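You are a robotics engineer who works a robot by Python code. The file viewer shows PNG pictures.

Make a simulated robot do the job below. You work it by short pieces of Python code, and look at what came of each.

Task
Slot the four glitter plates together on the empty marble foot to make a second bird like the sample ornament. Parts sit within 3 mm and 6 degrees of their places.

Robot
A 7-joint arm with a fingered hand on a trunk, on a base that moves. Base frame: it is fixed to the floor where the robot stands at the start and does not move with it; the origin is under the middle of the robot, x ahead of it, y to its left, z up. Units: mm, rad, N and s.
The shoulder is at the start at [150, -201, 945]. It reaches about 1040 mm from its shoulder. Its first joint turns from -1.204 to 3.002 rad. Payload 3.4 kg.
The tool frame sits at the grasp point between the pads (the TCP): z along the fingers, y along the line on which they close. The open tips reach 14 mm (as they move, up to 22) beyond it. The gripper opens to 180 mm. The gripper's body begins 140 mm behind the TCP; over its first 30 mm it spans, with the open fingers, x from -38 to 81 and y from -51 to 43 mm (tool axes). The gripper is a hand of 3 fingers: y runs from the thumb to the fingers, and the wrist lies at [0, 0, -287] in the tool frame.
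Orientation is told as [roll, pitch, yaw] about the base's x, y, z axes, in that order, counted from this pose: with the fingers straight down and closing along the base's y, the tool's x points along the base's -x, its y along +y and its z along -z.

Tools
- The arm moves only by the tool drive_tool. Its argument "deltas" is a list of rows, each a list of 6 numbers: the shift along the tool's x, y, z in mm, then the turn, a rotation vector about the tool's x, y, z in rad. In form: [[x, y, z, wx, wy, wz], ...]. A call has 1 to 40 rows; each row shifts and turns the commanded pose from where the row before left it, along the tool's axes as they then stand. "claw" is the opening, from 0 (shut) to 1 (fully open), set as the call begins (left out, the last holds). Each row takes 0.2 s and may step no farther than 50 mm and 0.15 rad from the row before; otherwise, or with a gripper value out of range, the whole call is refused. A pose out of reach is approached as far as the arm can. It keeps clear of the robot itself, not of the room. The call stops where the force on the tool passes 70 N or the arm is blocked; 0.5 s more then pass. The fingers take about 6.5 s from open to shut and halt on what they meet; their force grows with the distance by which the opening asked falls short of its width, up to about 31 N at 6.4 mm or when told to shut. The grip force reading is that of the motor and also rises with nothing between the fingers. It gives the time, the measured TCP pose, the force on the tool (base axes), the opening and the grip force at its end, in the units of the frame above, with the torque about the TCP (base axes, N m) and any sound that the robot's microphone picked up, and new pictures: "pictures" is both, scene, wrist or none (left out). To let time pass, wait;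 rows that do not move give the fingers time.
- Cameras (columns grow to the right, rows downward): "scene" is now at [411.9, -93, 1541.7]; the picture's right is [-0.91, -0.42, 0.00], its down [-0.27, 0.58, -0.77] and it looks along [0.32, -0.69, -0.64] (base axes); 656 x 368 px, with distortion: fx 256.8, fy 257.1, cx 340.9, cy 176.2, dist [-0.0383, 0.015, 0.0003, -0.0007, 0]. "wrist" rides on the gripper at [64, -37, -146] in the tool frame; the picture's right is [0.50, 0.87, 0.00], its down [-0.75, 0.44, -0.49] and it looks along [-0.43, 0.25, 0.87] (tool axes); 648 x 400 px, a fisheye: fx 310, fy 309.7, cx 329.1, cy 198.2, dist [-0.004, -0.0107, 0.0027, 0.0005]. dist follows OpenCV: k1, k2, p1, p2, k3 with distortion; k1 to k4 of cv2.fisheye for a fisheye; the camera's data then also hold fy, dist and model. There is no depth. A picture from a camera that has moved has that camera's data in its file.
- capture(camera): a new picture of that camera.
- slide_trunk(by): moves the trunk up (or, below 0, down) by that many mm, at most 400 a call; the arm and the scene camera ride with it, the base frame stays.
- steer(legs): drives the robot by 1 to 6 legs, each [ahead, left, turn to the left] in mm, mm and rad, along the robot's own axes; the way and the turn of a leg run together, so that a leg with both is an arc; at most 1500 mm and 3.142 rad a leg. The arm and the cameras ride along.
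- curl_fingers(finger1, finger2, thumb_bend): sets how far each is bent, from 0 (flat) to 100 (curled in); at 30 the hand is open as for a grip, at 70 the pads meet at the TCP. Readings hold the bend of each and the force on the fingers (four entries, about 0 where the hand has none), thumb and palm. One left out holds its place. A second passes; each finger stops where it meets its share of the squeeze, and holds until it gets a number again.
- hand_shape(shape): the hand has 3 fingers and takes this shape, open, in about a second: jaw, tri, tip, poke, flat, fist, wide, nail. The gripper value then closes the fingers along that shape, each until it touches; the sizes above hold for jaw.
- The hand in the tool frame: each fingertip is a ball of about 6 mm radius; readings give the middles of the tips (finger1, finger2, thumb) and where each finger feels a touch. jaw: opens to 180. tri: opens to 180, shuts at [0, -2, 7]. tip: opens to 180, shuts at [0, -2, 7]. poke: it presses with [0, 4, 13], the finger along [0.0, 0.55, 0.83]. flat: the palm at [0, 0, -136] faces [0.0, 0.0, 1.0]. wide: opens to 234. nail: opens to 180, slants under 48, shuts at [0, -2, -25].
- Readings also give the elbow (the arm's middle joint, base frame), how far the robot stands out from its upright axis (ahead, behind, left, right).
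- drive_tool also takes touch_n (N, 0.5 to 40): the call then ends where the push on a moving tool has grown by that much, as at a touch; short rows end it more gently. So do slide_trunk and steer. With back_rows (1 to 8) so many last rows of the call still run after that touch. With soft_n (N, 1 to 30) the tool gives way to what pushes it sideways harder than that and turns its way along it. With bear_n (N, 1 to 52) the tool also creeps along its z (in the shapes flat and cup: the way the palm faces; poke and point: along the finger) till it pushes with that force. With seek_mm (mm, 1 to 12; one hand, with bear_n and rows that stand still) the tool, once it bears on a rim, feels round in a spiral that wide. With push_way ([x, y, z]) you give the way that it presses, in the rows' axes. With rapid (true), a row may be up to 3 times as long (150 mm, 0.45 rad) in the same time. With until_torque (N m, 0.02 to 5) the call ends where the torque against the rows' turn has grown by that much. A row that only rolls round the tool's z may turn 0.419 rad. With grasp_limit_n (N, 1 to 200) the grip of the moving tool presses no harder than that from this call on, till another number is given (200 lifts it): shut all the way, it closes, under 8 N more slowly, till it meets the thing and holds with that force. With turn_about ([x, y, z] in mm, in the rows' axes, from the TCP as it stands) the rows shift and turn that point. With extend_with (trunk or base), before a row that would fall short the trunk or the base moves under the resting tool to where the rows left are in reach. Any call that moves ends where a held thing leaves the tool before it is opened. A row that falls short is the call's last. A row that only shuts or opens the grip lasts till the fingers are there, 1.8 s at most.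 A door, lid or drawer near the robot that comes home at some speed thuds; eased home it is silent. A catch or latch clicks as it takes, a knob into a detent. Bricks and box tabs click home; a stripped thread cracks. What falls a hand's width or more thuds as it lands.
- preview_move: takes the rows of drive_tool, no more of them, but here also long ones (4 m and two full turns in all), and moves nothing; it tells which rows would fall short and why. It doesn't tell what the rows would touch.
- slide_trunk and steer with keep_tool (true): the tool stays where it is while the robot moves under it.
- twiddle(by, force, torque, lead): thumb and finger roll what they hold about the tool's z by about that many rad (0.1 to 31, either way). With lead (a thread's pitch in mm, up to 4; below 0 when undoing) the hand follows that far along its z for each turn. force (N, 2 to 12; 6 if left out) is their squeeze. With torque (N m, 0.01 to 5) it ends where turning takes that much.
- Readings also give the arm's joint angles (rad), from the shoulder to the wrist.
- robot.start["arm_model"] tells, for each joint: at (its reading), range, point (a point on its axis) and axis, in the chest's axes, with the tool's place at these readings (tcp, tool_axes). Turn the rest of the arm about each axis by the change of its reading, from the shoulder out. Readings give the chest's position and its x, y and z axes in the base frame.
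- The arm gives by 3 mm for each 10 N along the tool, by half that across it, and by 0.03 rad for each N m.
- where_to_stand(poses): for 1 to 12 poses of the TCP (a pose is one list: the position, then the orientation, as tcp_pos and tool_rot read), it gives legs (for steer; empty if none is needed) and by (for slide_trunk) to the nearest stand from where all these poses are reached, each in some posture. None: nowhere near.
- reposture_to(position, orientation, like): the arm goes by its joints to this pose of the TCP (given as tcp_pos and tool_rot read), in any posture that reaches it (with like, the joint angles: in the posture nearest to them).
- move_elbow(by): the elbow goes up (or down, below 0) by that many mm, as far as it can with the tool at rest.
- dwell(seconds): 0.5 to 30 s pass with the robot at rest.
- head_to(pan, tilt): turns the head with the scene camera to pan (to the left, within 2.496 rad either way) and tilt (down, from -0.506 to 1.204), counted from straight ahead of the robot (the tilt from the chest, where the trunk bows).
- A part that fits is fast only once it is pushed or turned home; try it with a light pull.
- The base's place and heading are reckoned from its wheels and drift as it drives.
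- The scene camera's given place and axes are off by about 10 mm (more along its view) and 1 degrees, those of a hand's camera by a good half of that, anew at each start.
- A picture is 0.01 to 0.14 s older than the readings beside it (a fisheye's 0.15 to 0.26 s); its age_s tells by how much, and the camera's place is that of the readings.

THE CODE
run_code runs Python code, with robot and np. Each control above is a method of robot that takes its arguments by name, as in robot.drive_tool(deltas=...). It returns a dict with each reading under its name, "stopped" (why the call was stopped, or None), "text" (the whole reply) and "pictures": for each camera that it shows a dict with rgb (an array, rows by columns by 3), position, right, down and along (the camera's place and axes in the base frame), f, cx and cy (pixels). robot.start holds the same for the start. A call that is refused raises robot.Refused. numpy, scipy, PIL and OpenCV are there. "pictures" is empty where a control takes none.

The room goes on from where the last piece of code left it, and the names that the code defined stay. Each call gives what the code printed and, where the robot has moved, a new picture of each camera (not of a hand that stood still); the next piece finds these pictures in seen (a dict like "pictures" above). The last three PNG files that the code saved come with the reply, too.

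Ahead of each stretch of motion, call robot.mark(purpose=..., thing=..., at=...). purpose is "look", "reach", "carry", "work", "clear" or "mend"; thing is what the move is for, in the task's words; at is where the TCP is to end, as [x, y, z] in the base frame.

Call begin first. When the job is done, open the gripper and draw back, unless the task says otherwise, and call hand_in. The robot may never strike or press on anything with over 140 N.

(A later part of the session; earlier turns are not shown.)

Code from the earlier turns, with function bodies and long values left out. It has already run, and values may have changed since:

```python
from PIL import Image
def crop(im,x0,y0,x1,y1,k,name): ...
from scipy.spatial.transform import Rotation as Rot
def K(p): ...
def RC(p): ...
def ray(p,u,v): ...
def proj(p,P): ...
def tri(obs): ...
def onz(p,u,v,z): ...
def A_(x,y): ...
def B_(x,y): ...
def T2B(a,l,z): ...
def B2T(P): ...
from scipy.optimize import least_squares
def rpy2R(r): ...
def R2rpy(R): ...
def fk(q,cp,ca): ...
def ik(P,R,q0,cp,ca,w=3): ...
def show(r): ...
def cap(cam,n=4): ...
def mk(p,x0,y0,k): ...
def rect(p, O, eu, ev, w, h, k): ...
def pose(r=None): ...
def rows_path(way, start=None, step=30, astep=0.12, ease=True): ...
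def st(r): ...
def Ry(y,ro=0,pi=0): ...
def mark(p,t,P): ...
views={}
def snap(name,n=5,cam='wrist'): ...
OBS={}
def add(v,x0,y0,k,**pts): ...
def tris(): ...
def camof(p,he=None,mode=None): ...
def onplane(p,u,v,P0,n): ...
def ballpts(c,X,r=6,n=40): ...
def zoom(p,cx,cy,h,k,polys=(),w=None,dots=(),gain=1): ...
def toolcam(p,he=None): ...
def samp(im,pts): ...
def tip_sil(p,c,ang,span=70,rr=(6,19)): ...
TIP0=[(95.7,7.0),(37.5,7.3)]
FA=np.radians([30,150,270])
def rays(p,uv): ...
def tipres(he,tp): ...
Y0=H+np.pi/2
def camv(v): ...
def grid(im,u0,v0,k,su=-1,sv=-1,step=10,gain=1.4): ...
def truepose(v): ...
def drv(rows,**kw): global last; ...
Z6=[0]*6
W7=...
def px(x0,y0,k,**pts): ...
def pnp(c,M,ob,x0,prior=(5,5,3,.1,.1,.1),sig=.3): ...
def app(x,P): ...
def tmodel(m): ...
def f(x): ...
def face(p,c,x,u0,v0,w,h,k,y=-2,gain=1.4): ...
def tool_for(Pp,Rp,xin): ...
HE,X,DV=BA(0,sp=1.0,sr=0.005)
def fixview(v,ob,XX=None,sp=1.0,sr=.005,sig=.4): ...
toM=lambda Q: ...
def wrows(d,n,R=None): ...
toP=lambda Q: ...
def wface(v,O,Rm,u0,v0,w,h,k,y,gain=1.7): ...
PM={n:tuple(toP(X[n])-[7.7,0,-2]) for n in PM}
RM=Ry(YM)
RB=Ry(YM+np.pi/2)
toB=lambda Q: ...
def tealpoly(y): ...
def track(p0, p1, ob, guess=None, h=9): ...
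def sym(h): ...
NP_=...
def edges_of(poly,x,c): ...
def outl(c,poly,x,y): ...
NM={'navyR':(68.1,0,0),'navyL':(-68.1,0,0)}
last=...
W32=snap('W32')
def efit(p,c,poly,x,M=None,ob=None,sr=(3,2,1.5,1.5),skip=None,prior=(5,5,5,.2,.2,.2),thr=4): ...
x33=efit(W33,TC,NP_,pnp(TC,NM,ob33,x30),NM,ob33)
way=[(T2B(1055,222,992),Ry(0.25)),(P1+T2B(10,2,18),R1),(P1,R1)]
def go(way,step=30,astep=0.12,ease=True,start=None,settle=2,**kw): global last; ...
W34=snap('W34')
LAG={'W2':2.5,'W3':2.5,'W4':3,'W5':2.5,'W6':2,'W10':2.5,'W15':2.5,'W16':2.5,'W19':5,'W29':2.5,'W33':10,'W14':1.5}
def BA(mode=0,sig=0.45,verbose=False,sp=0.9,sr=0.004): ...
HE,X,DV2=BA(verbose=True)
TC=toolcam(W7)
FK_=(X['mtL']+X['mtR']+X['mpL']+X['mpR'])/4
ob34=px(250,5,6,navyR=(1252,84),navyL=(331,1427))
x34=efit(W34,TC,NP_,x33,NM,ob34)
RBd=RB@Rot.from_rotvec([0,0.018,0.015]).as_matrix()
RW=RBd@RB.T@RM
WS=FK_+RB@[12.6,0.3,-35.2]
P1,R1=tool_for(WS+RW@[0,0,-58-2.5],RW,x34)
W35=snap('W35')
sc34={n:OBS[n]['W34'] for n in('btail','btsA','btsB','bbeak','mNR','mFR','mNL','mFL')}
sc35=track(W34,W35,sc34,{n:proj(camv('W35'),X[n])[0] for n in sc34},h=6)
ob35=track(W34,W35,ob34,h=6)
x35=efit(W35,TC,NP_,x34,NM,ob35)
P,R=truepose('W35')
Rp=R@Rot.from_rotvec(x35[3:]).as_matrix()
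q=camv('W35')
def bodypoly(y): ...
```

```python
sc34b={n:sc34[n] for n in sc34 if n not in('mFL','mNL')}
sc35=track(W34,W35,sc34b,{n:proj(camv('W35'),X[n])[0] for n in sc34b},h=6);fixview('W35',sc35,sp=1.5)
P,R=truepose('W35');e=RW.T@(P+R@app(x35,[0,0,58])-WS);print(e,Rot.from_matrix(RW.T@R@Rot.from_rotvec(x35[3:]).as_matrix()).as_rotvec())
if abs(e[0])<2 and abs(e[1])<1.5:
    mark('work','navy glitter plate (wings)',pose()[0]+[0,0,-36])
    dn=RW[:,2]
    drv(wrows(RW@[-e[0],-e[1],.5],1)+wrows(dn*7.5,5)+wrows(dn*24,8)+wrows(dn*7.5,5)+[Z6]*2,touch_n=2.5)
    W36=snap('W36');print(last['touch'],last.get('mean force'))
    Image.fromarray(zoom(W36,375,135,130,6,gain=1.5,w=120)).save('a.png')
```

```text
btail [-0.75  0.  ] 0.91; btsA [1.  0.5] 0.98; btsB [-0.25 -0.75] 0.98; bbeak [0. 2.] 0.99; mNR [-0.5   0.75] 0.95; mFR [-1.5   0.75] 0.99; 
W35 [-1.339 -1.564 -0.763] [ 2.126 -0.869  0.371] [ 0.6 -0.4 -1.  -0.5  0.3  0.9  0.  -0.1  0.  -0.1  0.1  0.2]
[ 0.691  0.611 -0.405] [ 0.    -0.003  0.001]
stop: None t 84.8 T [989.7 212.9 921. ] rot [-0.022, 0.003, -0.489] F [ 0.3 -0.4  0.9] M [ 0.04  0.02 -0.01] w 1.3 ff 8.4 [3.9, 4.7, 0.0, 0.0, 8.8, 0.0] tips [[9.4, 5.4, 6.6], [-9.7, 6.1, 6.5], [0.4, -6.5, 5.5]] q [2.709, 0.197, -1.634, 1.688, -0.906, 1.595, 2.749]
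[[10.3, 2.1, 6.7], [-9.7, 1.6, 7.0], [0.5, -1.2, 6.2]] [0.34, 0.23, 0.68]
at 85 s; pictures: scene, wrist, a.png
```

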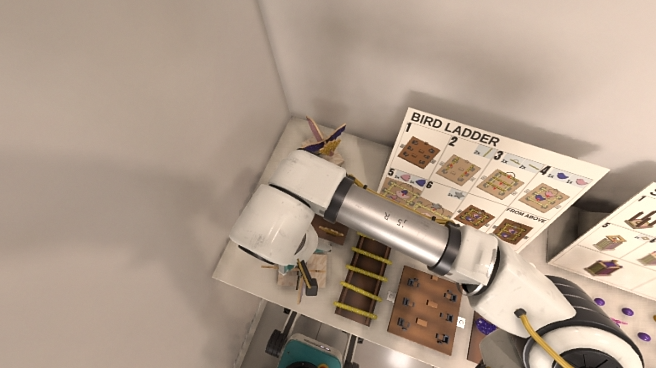

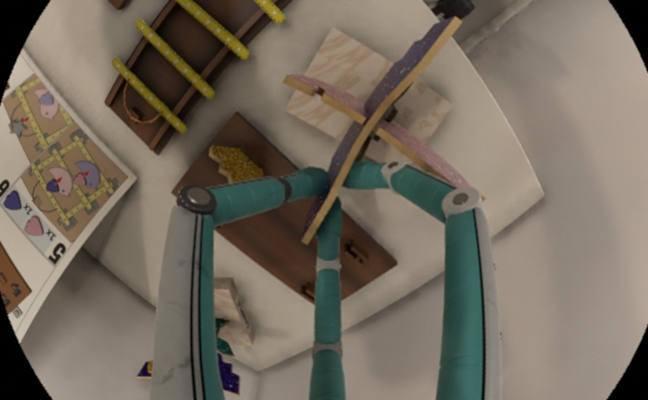

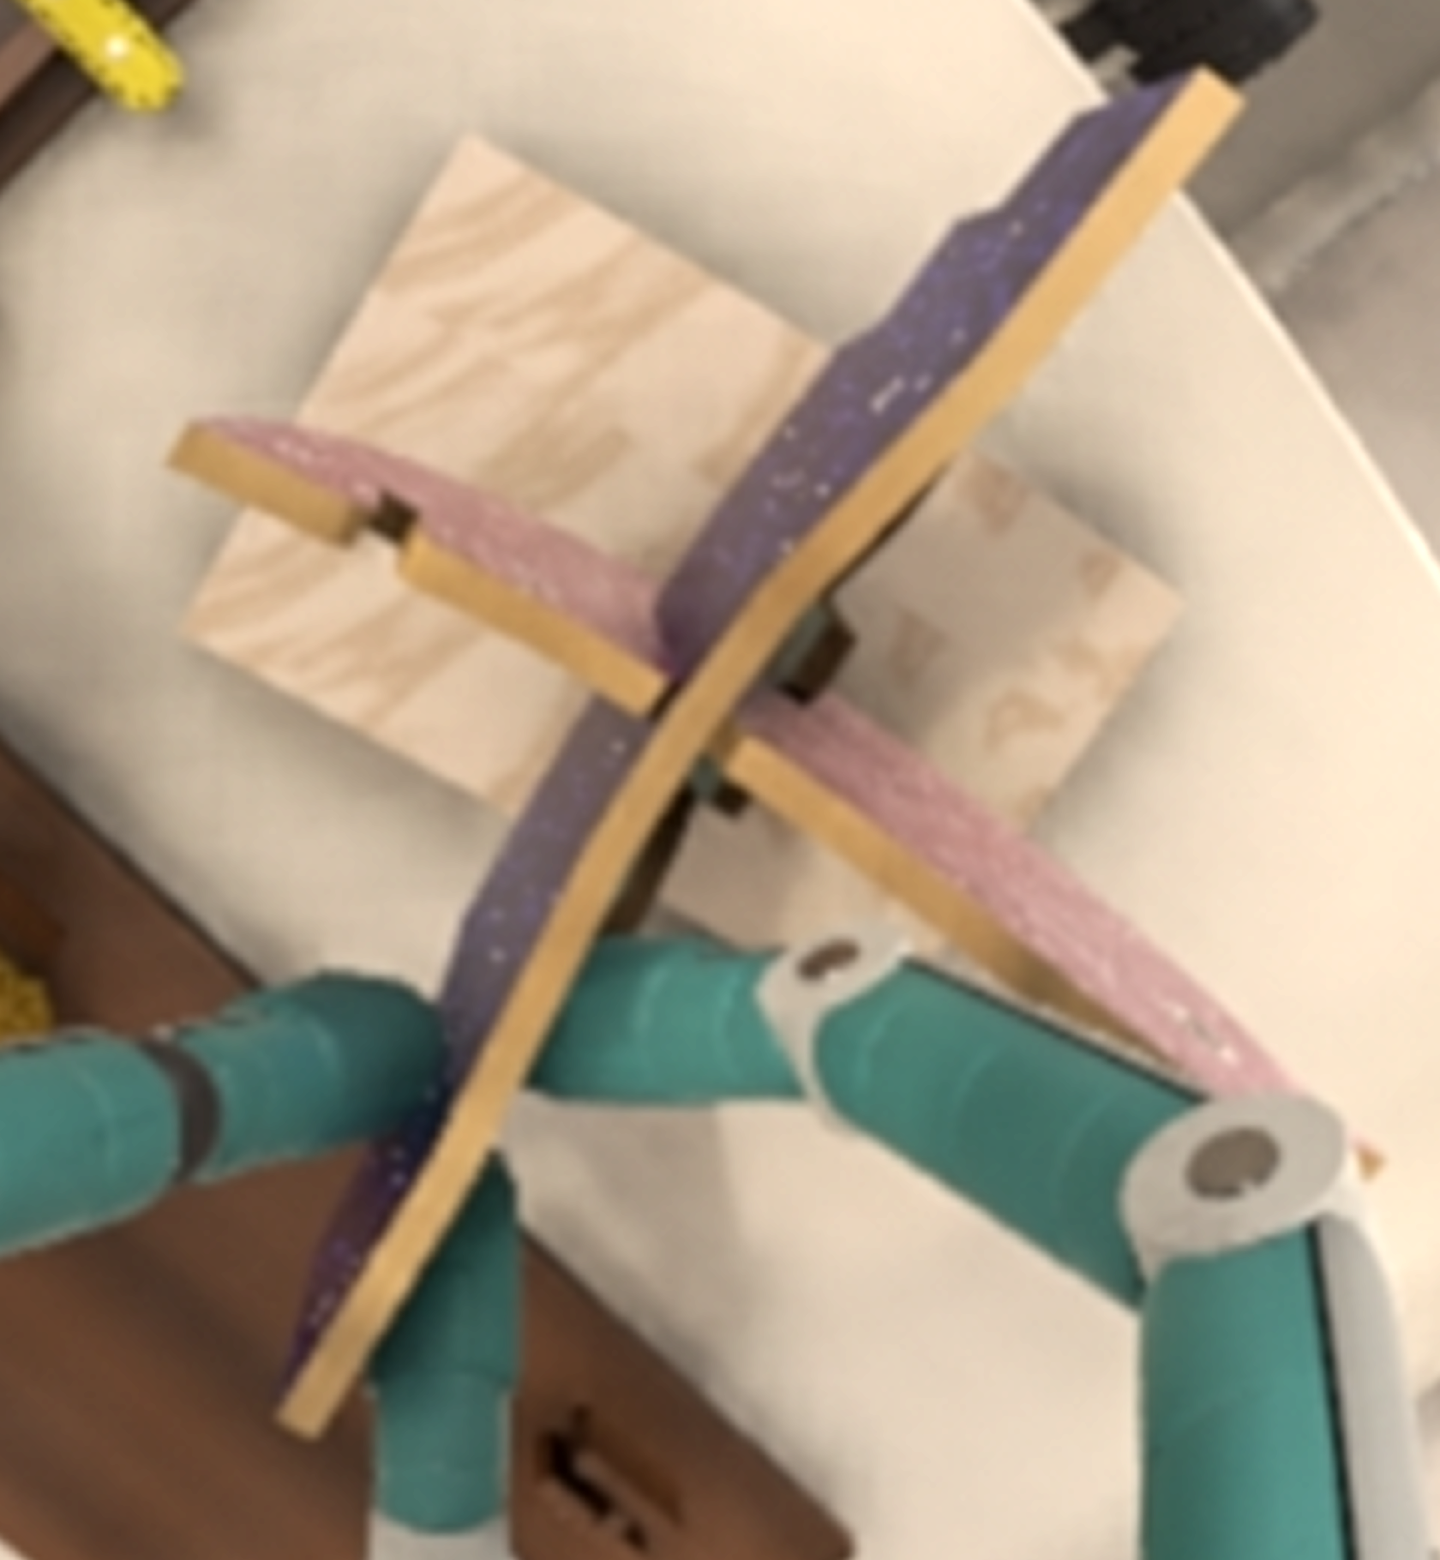

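```python
o36=px(255,5,6,navyR=(1226,80),navyL=(294,1432))
x36=efit(W36,TC,NP_,x35,NM,o36,skip=lambda P:(abs(P[:,0])<9)&(P[:,2]>28))
fixview('W36',px(255,5,6,mNR=(469,127),mFR=(176,634),mNL=(1188,600)))
P,R=truepose('W36');print([ (B2T(P+R@app(x36,NM[n])).round(1),toB(P+R@app(x36,NM[n])).round(1)) for n in('navyR','navyL')])
b36=px(255,5,6,tail=(176,441),tsA=(352,533),tsB=(406,555),wsA=(660,700),wsB=(734,751),beak=(1380,1171))
xb=pnp(TC,PM,b36,np.r_[R.T@(FK_+[0,0,-37]-P),Rot.from_matrix(R.T@RB).as_rotvec()],prior=(1,1,1,.02,.02,.03))
print({n:toB(P+R@app(xb,PM[n])).round(1) for n in b36});print('FK z',FK_[2],{n:B2T(X[n]).round(1) for n in('swL','sbeak','seye')})
```

```text
efit [ 41.192  -0.144 -18.862  -0.006   0.033  -0.005] n 326 rms px 0.19 sd [0.217 0.083 0.277 0.001 0.006 0.002]
W36 [-1.846 -0.063 -1.656] [0.225 2.955 4.297] [-0.1  0.3  0.4 -0.2 -0.1 -0.3]
[(array([883.4, 181.4, 941.1]), array([ 13.8,  67.4, -59. ])), (array([1013.5,  221.2,  935.8]), array([ 14.4, -68.7, -53.8]))]
pose [40.076 18.301 75.116  0.002 -0.05  -1.564] sd [0.734 0.409 0.447 0.009 0.009 0.002] res [-0.6  1.  -1.3 -1.6  1.6  0.6  0.5 -0.7  0.   0.5 -0.4  0.1]
{'tail': array([ 63.6,   1.7, -45.4]), 'tsA': array([ 48.9,   1.8, -39.1]), 'tsB': array([ 42.3,   1.7, -36.4]), 'wsA': array([ 17.7,   1.5, -32.5]), 'wsB': array([ 10. ,   0.7, -34.5]), 'beak': array([-82.7,  -0.9, -21.2])}
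FK z 882.0649388329457 {'swL': array([1208.8,  317.1,  937.7]), 'sbeak': array([1320.3,  352.7,  905.1]), 'seye': array([1298.8,  325. ,  912.4])}
at 85 s; pictures: none, as the robot has not moved
```

```python
drv(wrows([0,0,2.0],1))
mark('clear','navy glitter plate (wings)',T2B(995,214,965))
last=robot.curl_fingers(finger1=62,finger2=62,thumb_bend=62);st(last);print(last['touch'])
W37=snap('W37')
Image.fromarray(zoom(W37,375,135,130,6,gain=1.5,w=120)).save('a.png')
```

```text
stop: None t 85.3 T [988.1 213.  921.7] rot [-0.022, 0.003, -0.489] F [0.2 0.8 0.9] M [-0.01 -0.02  0.02] w 1.3 ff 7.9 [3.8, 4.8, 0.1, 0.0, 8.8, 0.0] tips [[9.4, 5.4, 6.6], [-9.7, 6.1, 6.5], [0.4, -6.5, 5.5]] q [2.71, 0.195, -1.632, 1.686, -0.904, 1.597, 2.749]
stop: None t 86.3 T [987.8 214.1 923.9] rot [-0.022, 0.003, -0.489] F [0.  0.1 0.3] M [ 0.02 -0.01  0.01] w 26.2 ff 0.1 [0.1, 0.0, 0.0, 0.1, 0.1, 0.1] tips [[21.0, 12.0, 8.1], [-20.9, 11.8, 6.9], [-0.5, -23.2, 7.7]] q [2.712, 0.195, -1.632, 1.682, -0.902, 1.599, 2.747]
Traceback (most recent call last):
  File "code77", line 4, in <module>
    last=robot.curl_fingers(finger1=62,finger2=62,thumb_bend=62);st(last);print(last['touch'])
                                                                                ~~~~^^^^^^^^^
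KeyError: 'touch'
at 86 s; pictures: scene, wrist
```

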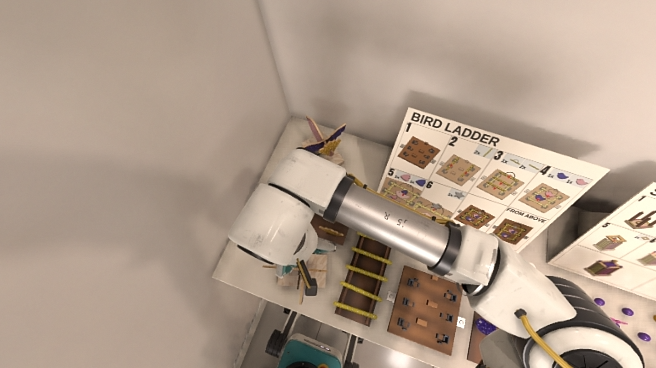

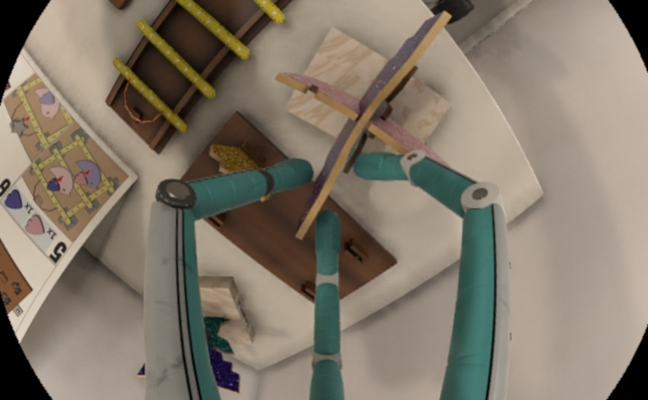

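```python
W37=snap('W37')
Image.fromarray(zoom(W37,375,130,130,6,gain=1.5,w=120)).save('a.png')
```

```text
at 86 s; pictures: a.png
```

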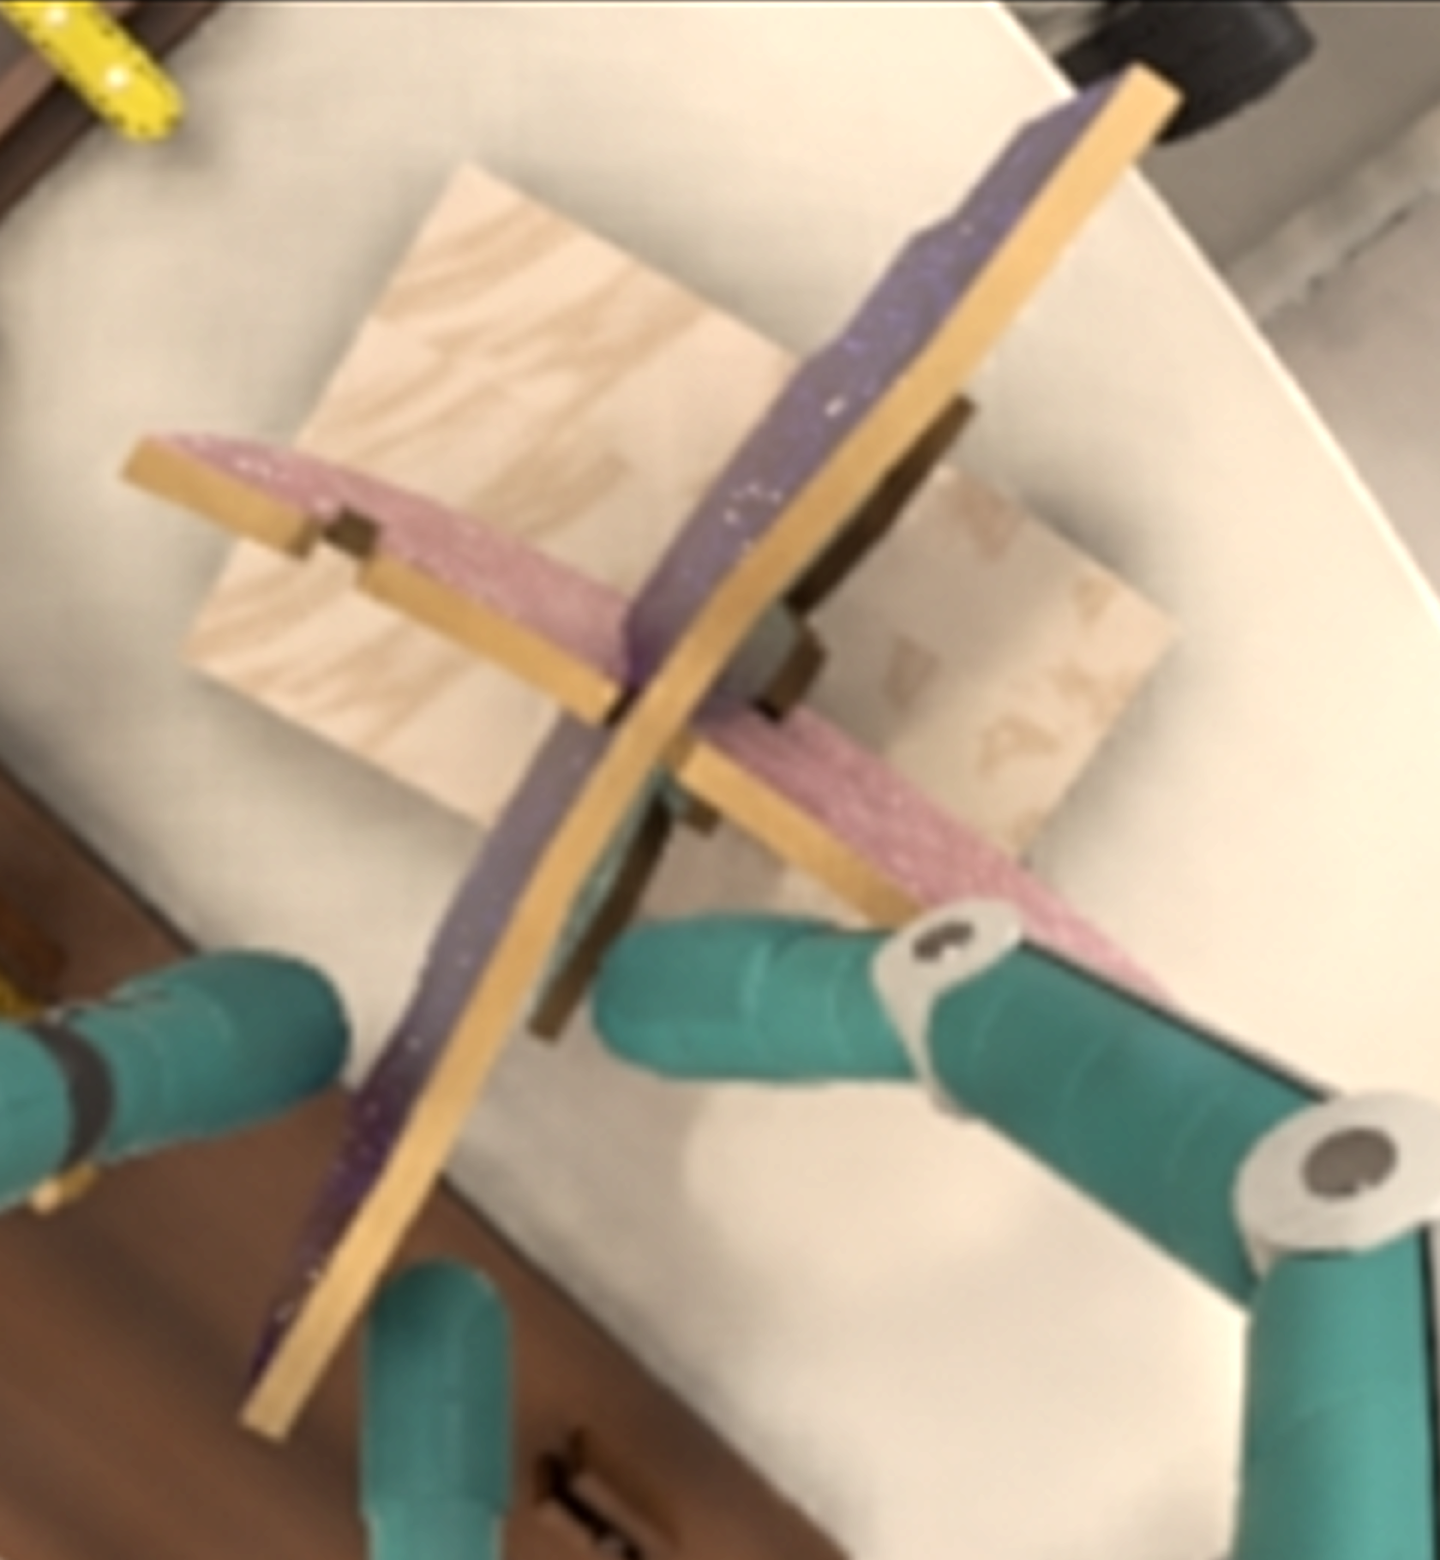

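```python
o37=px(255,0,6,navyR=(1162,77),navyL=(259,1432))
x37=efit(W37,TC,NP_,pnp(TC,NM,o37,x36,prior=(3,5,3,.03,.02,.03)),NM,o37,skip=lambda P:(abs(P[:,0])<9)&(P[:,2]>28))
fixview('W37',px(255,0,6,mNR=(468,157),mFR=(178,661),mNL=(1183,627)))
P,R=truepose('W37');print([toB(P+R@app(x37,NM[n])).round(1) for n in('navyR','navyL')],toB(P+R@app(x37,[0,0,41])),Rot.from_matrix(RM.T@R@Rot.from_rotvec(x37[3:]).as_matrix()).as_rotvec())
q=camv('W37')
for n,uv,z in(('mtR',(969,399),876.3),('mtL',(540,1039),876.3),('tail',(132,455),926.3),('tsA',(306,548),920.3),('wsA',(613,707),914.5)):print(n,toB(onz(q,*px(255,0,6,a=uv)['a'],z)))
OY=X['y3'].copy();d=X['y5']+X['y4']-X['y1']-X['y2'];print(B2T(OY),np.arctan2(d[1],d[0])-Y0)
RY=Ry(Y0+0.018)
for n in('y1','y2','y3','y4','y5'):print(n,(X[n]-OY)@RY)
# the sample's tail, face on
Image.fromarray(zoom(W32,75,200,110,6,gain=1.6,w=75)).save('a.png')
```

```text
pose [ 40.807  -4.23  -16.551  -0.006   0.034  -0.013] sd [0.542 0.199 0.646 0.03  0.019 0.005] res [ 0. -0. -0.  0.]
efit [ 41.345  -4.155 -15.937  -0.024   0.014  -0.007] n 336 rms px 0.22 sd [0.244 0.075 0.281 0.001 0.007 0.002]
W37 [-0.423 -0.871 -2.098] [-1.852 -1.283  4.274] [-0.2  0.4  0.4 -0.4 -0.2 -0.2]
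[array([ 17.4,  68.1, -57. ]), array([ 17.8, -68.1, -54.8])] [ 17.604   0.676 -14.87 ] [-0.     0.016  0.003]
mtR [ 0.221 44.019  5.765]
mtL [  0.752 -43.443   5.765]
tail [ 67.179   1.635 -44.235]
tsA [ 51.373   0.552 -38.235]
wsA [ 21.36    0.68  -32.435]
[1056.035  178.056  870.337] 0.009429735287280194
y1 [28.97   0.107 13.578]
y2 [14.465  0.09   5.251]
y3 [0. 0. 0.]
y4 [-15.223  -0.072   5.619]
y5 [-29.267  -0.485  13.204]
at 86 s; pictures: a.png
```

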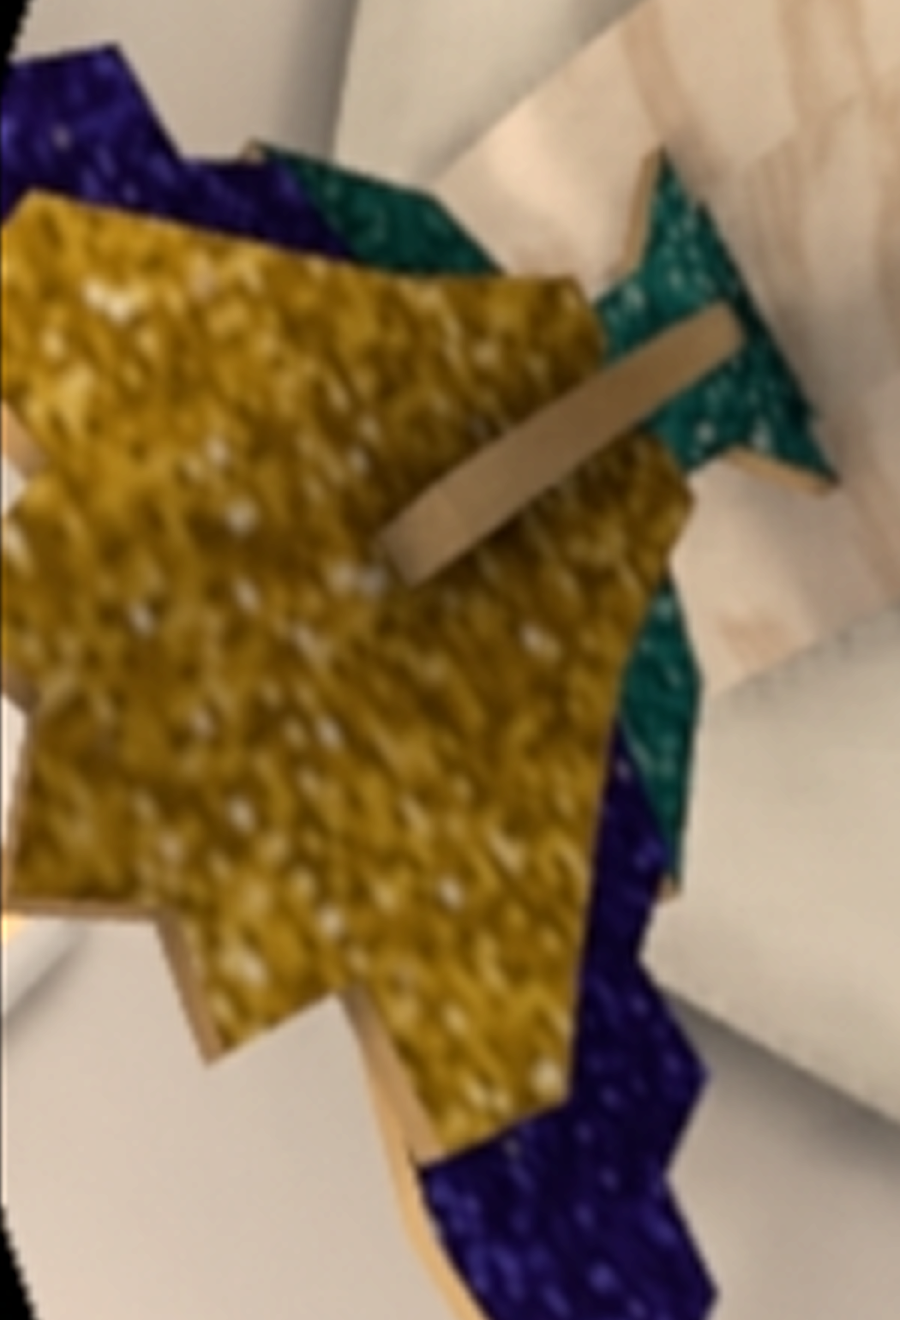

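```python
P,R=truepose('W37')
def dense(poly,n=8): q=np.vstack([poly,poly[:1]]);return np.vstack([np.linspace(a,b,n) for a,b in zip(q,q[1:])])
q_=dense(NP_);WING=P+app(x37,np.c_[q_[:,0],0*q_[:,0],q_[:,1]])@R.T
BP_=np.array([(-81,-58.5),(-62,-69),(-50,-84),(-33,-90),(-15,-85),(12,-72.3),(19.5,-70.8),(32,-71.5),(44,-74.8),(50.6,-77.6),(65.2,-84),(60,-55),(48,-28),(25,-7),(0,0),(-30,-7),(-55,-27),(-67,-53)])
q_=dense(BP_);BODY=FK_+np.c_[q_[:,0]+1.5,0*q_[:,0],q_[:,1]+37]@RB.T
def fingers(P,R,r=24):
    pl=np.array([(r,7),(r+15,-25),(51+.45*r,-72),(38,-140)]);pl=np.vstack([np.linspace(a,b,12) for a,b in zip(pl,pl[1:])])
    return np.vstack([np.c_[pl[:,0]*np.cos(a),pl[:,0]*np.sin(a),pl[:,1]] for a in FA])@R.T+P
from scipy.spatial.distance import cdist
def clear(way,start=None,r=24):
    P,R=start or pose();m=[]
    for row in rows_path(way,(P,R),step=4,astep=.03):
        P=P+R@row[:3];R=R@Rot.from_rotvec(row[3:]).as_matrix();m.append(cdist(fingers(P,R,r),np.vstack([WING,BODY])).min()-11)
    return np.array(m)
RY=Ry(Y0+0.012)
for lean in(0,.15,.25,.3):
    Rg=RY@Rot.from_rotvec([0,lean,0]).as_matrix();Pg=OY+RY@[-1.5,-.3,18]-Rg@[0,0,7]
    print(lean,B2T(Rg[:,2]),clear([(Pg,Rg)],(Pg+[0,0,100],Rg)).min())
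Rg=RY@Rot.from_rotvec([0,.25,0]).as_matrix();Pg=OY+RY@[-1.5,-.3,18]-Rg@[0,0,7]
P,R=pose()
way=[(P+[0,0,40],R),(T2B(1030,195,975),Ry(0.2)@Rot.from_rotvec([0,.12,0]).as_matrix()),(Pg+T2B(2,0,85),Rg),(Pg+[0,0,42],Rg)]
print(clear(way).round());print(robot.preview_move(deltas=rows_path(way+[(Pg,Rg)]))['text'])
```

```text
0 [ 0.  0. -1.] 6.114712835458587
0.15 [ 0.002 -0.149 -0.989] 9.597595823842852
0.25 [ 0.003 -0.247 -0.969] 10.836233621997462
0.3 [ 0.004 -0.295 -0.955] 11.322853936730706
[ 5.  5.  5.  5.  5.  5.  6.  7.  9. 12. 15. 14. 14. 14. 14. 14. 14. 14. 14. 14. 14. 15. 15. 15. 16. 16. 17. 17. 18. 19. 19. 20. 21. 22. 23. 22. 21.
 20. 19. 18. 18. 18. 17. 17. 17. 17. 18. 18. 18. 19. 19. 19. 19. 20. 20. 20. 18. 17. 15. 14. 13. 12. 12. 11. 11. 11. 12. 12.]
every row is in reach
fingertips at the last pose, as now bent (base frame): [[856.0, -620.0, 857.0], [884.0, -591.0, 846.0], [896.0, -630.0, 852.0]]
at 86 s; pictures: scene, wrist
```

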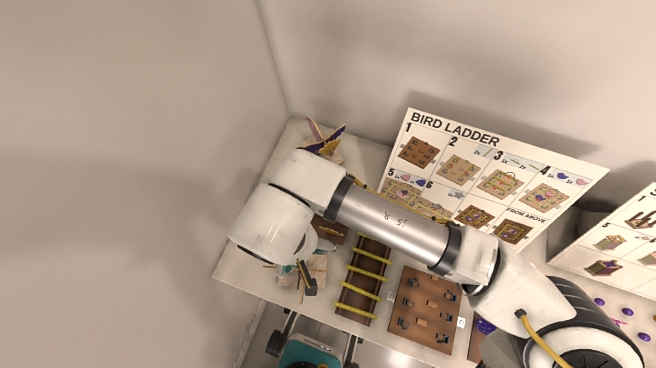

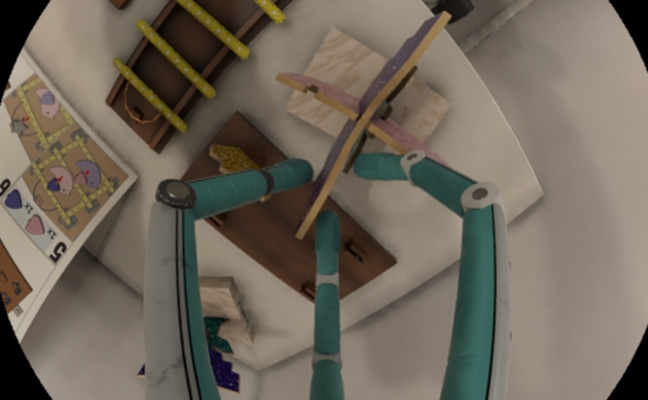

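```python
LEAN=Rot.from_rotvec([0,.18,0]).as_matrix()
Rg=RY@LEAN;Pg=OY+RY@[-1.5,-.3,18]-Rg@[0,0,7]
way=[(P+[0,0,48],R),(T2B(1030,195,980),Ry(0.2)@Rot.from_rotvec([0,.09,0]).as_matrix()),(Pg+T2B(4,-2,95),Rg),(Pg+T2B(1,0,42),Rg)]
print(clear(way)[8:].min())
mark('reach','yellow glitter plate (tail)',Pg)
go(way,step=18,astep=.12)
W38=snap('W38')
Image.fromarray(zoom(W38,330,160,70,8,gain=1.5,w=70)).save('a.png')
crop(W38['rgb'],380,40,648,400,4,'b.png')
```

```text
9.58042081927194
stop: None t 90.7 T [1057.5  180.4  901. ] rot [-0.006, 0.183, 0.801] F [ 0.3 -0.7  0.2] M [-0.02  0.01  0.02] w 27.0 ff 0.0 [0.0, 0.1, 0.0, 0.0, 0.0, 0.0] tips [[21.0, 12.0, 8.1], [-20.9, 11.8, 6.9], [-0.5, -23.2, 7.7]] q [2.59, 0.157, -1.642, 1.522, -1.061, 1.796, 1.34]
at 91 s; pictures: scene, wrist, a.png, b.png
```

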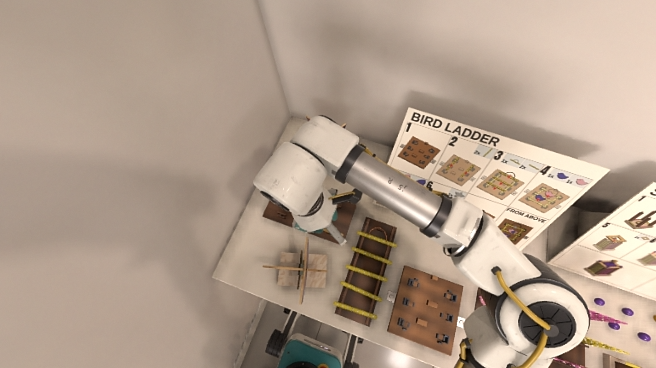

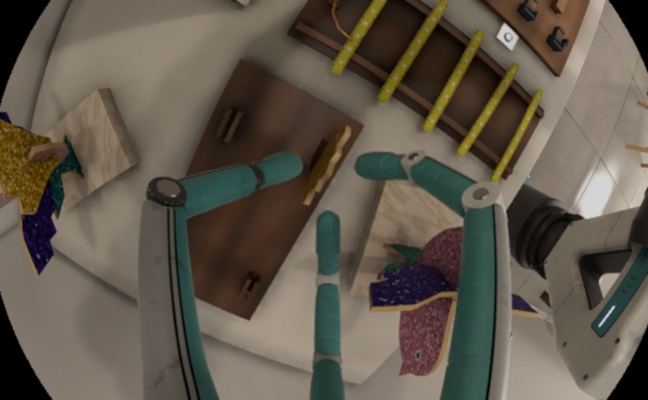

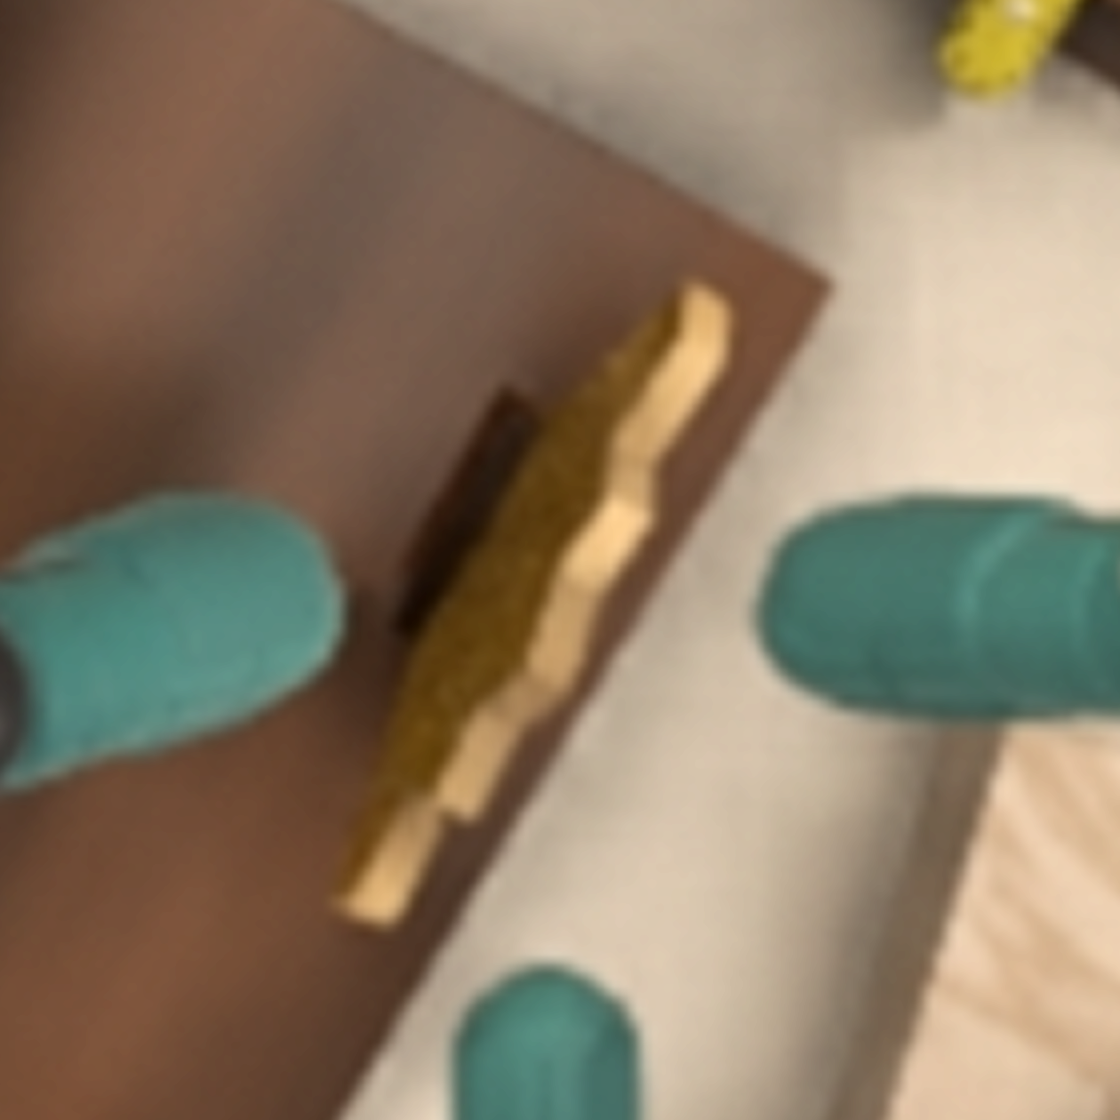

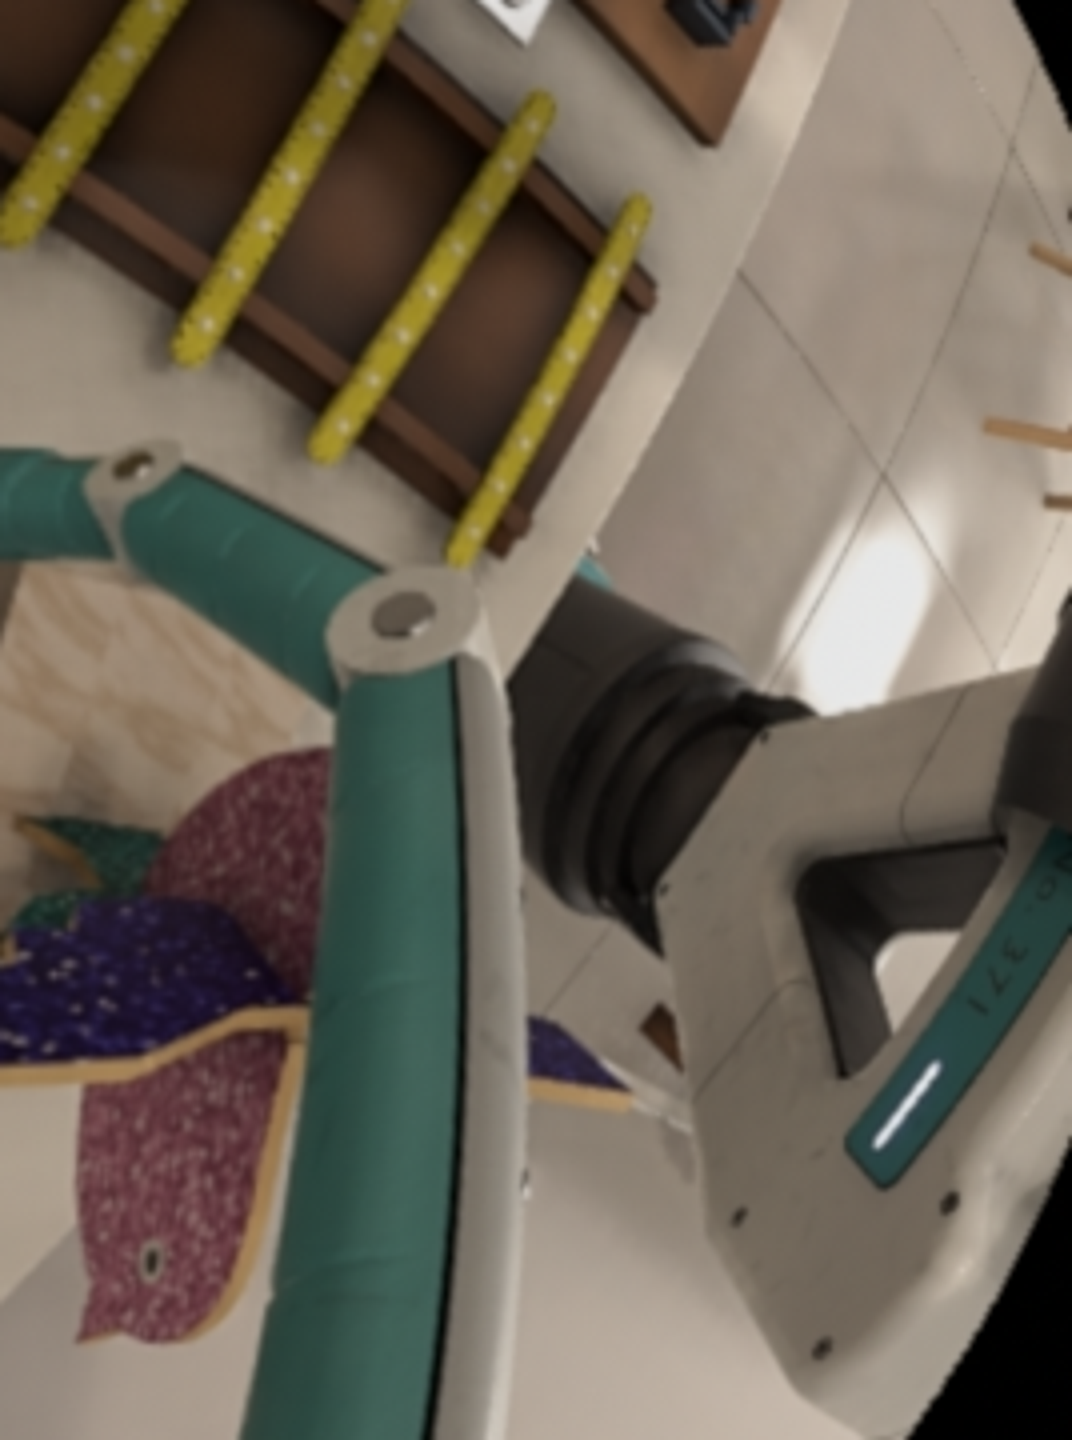

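```python
YP_=sym([(0,0),(7,8.6),(14.8,5.4),(18.3,16.7),(29.1,13.4),(32.3,24),(15.5,50),(11.5,66),(3.7,66),(2.3,63),(2.3,52)])
YMo={'y1':(29.1,0,13.4),'y2':(14.8,0,5.4),'y3':(0,0,0),'y4':(-14.8,0,5.4),'y5':(-29.1,0,13.4)}
o38=px(260,90,8,y1=(707,340),y2=(630,508),y3=(549,679),y4=(456,816),y5=(372,921))
fixview('W38',dict(o38,**px(260,90,8,rackFR=(833,286))),sp=1.5)
P,R=truepose('W38');x=np.r_[R.T@(OY-P),Rot.from_matrix(R.T@RY).as_rotvec()];print(x)
x38=efit(W38,TC,YP_,x,YMo,o38,skip=lambda P:P[:,2]>48,prior=(2,2,1,.01,.01,.02))
Ry_=R@Rot.from_rotvec(x38[3:]).as_matrix();Oy=P+R@x38[:3];print(B2T(Oy),B2T(OY),Rot.from_matrix(RY.T@Ry_).as_rotvec())
Pg=Oy+Ry_@[-1.0,-.8,18]-Rg@[0,0,7]
print(clear([(Pg,Rg)],(P,R)).min())
go([(Pg+[0,0,25],Rg),(Pg,Rg)],start=(P,R),step=10)
W39=snap('W39')
Image.fromarray(zoom(W39,330,180,70,8,gain=1.5,w=70)).save('a.png')
```

```text
W38 [ 0.375  0.356 -0.651] [-3.722  3.582 -4.891] [-0.3  0.3  0.2  0.3  0.1 -0.2 -0.2 -0.2 -0.3 -0.2  0.5 -0.1]
[-2.905  1.893 29.989 -0.001 -0.187 -0.009]
efit [-2.993  1.673 29.564 -0.002 -0.186 -0.005] n 70 rms px 0.21 sd [0.306 0.194 0.78  0.005 0.008 0.003]
[1056.254  178.222  870.739] [1056.035  178.056  870.337] [0.    0.001 0.004]
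12.321532851560814
stop: None t 92.6 T [1057.2  182.3  860.1] rot [-0.001, 0.171, 0.812] F [-0.1  0.6 -0.2] M [ 0.    0.   -0.03] w 27.0 ff 0.1 [0.1, 0.0, 0.0, 0.0, 0.0, 0.0] tips [[21.0, 12.0, 8.1], [-20.9, 11.8, 6.9], [-0.5, -23.2, 7.7]] q [2.536, 0.168, -1.663, 1.587, -1.103, 1.731, 1.368]
at 93 s; pictures: scene, wrist, a.png
```

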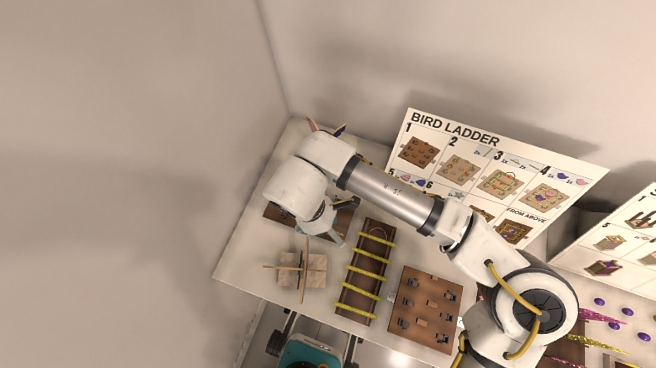

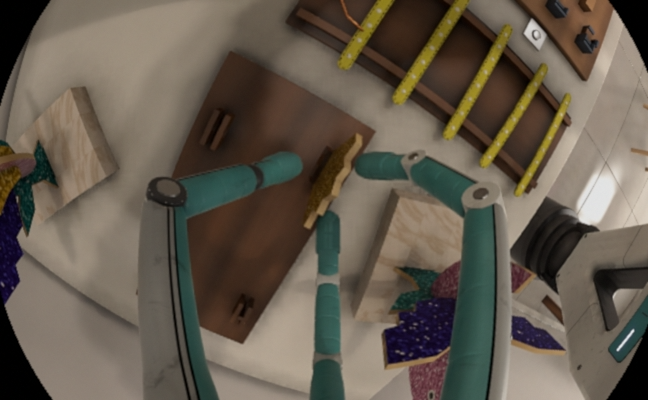

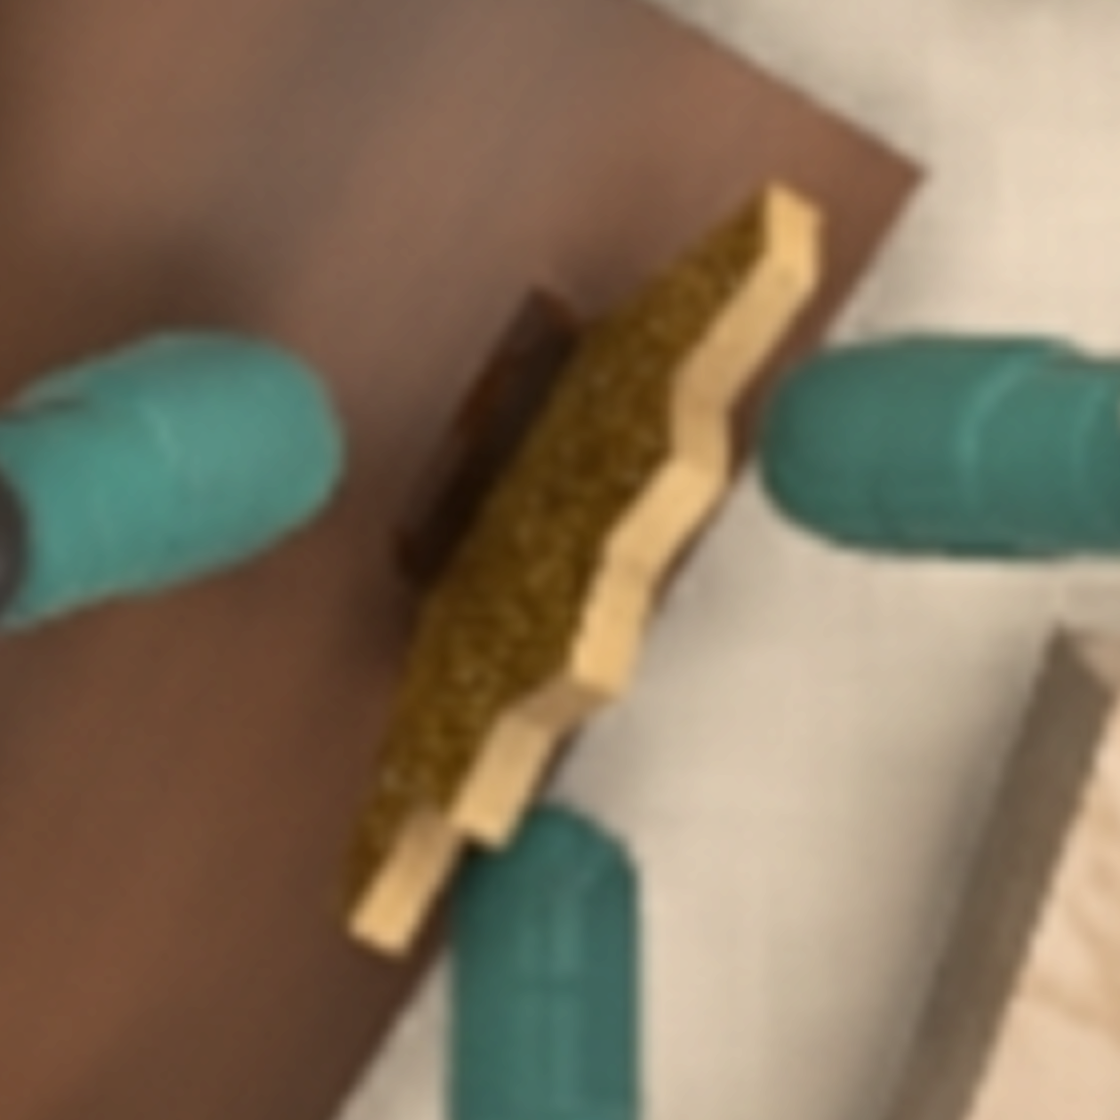

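```python
o39=px(260,110,8,y1=(795,265),y2=(699,473),y3=(597,690),y4=(475,838),y5=(374,946))
x=pnp(TC,YMo,o39,[4,1,-10.5,0,-.18,0],prior=(3,3,2,.01,.01,.02))
x39=efit(W39,TC,YP_,x,YMo,o39,skip=lambda P:P[:,2]>48,prior=(2,2,2,.01,.01,.02));g=app(x39,[-1,0,18]);print(g)
if abs(g[1]-.7)<1.3 and abs(g[0])<3 and abs(g[2]-7)<2.5:
    last=robot.curl_fingers(finger1=68,finger2=68,thumb_bend=75);st(last);print(last['bend'],last.get('touch'))
    if last['finger_force']<7:
        last=robot.curl_fingers(finger1=68.5,finger2=68.5,thumb_bend=74.5);st(last);print(last['bend'],last.get('touch'))
    W40=snap('W40')
    Image.fromarray(zoom(W40,330,180,70,8,gain=1.5,w=70)).save('a.png')
```

```text
pose [ 3.834  1.231 -9.909  0.003 -0.163  0.006] sd [0.247 0.19  0.585 0.008 0.007 0.004] res [-0.2  0.1  0.3  0.1 -0.2 -0.3  0.2 -0.1 -0.1  0.4]
efit [ 3.647  1.124 -9.664 -0.004 -0.157  0.004] n 90 rms px 0.28 sd [0.226 0.171 0.561 0.005 0.008 0.003]
[-0.159  1.177  7.957]
stop: None t 94.0 T [1057.2  182.3  860.4] rot [-0.002, 0.171, 0.811] F [0.2 0.1 0.2] M [-0.01  0.    0.04] w 1.7 ff 5.1 [2.7, 2.7, 0.0, 0.0, 5.2, 0.0] tips [[10.1, 7.0, 7.8], [-9.3, 6.5, 7.9], [0.2, -6.7, 4.9]] q [2.536, 0.168, -1.663, 1.587, -1.103, 1.731, 1.368]
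[67.0, 67.0, 69.0] [[9.7, 2.3, 8.2], [-9.7, 1.5, 8.2], [0.1, -1.9, 6.8]]
stop: None t 94.9 T [1057.3  182.2  860.2] rot [-0.002, 0.171, 0.811] F [-0.4  0.2 -0.1] M [ 0.01 -0.02  0.01] w 0.7 ff 7.1 [3.7, 3.5, 0.1, 0.0, 7.1, 0.1] tips [[9.0, 6.8, 6.8], [-10.3, 6.6, 7.2], [0.0, -7.8, 7.0]] q [2.536, 0.168, -1.663, 1.587, -1.103, 1.731, 1.368]
[68.0, 68.0, 69.0] [[9.6, 1.7, 7.6], [-9.8, 0.9, 7.4], [0.0, -2.8, 6.2]]
at 95 s; pictures: scene, wrist, a.png
```

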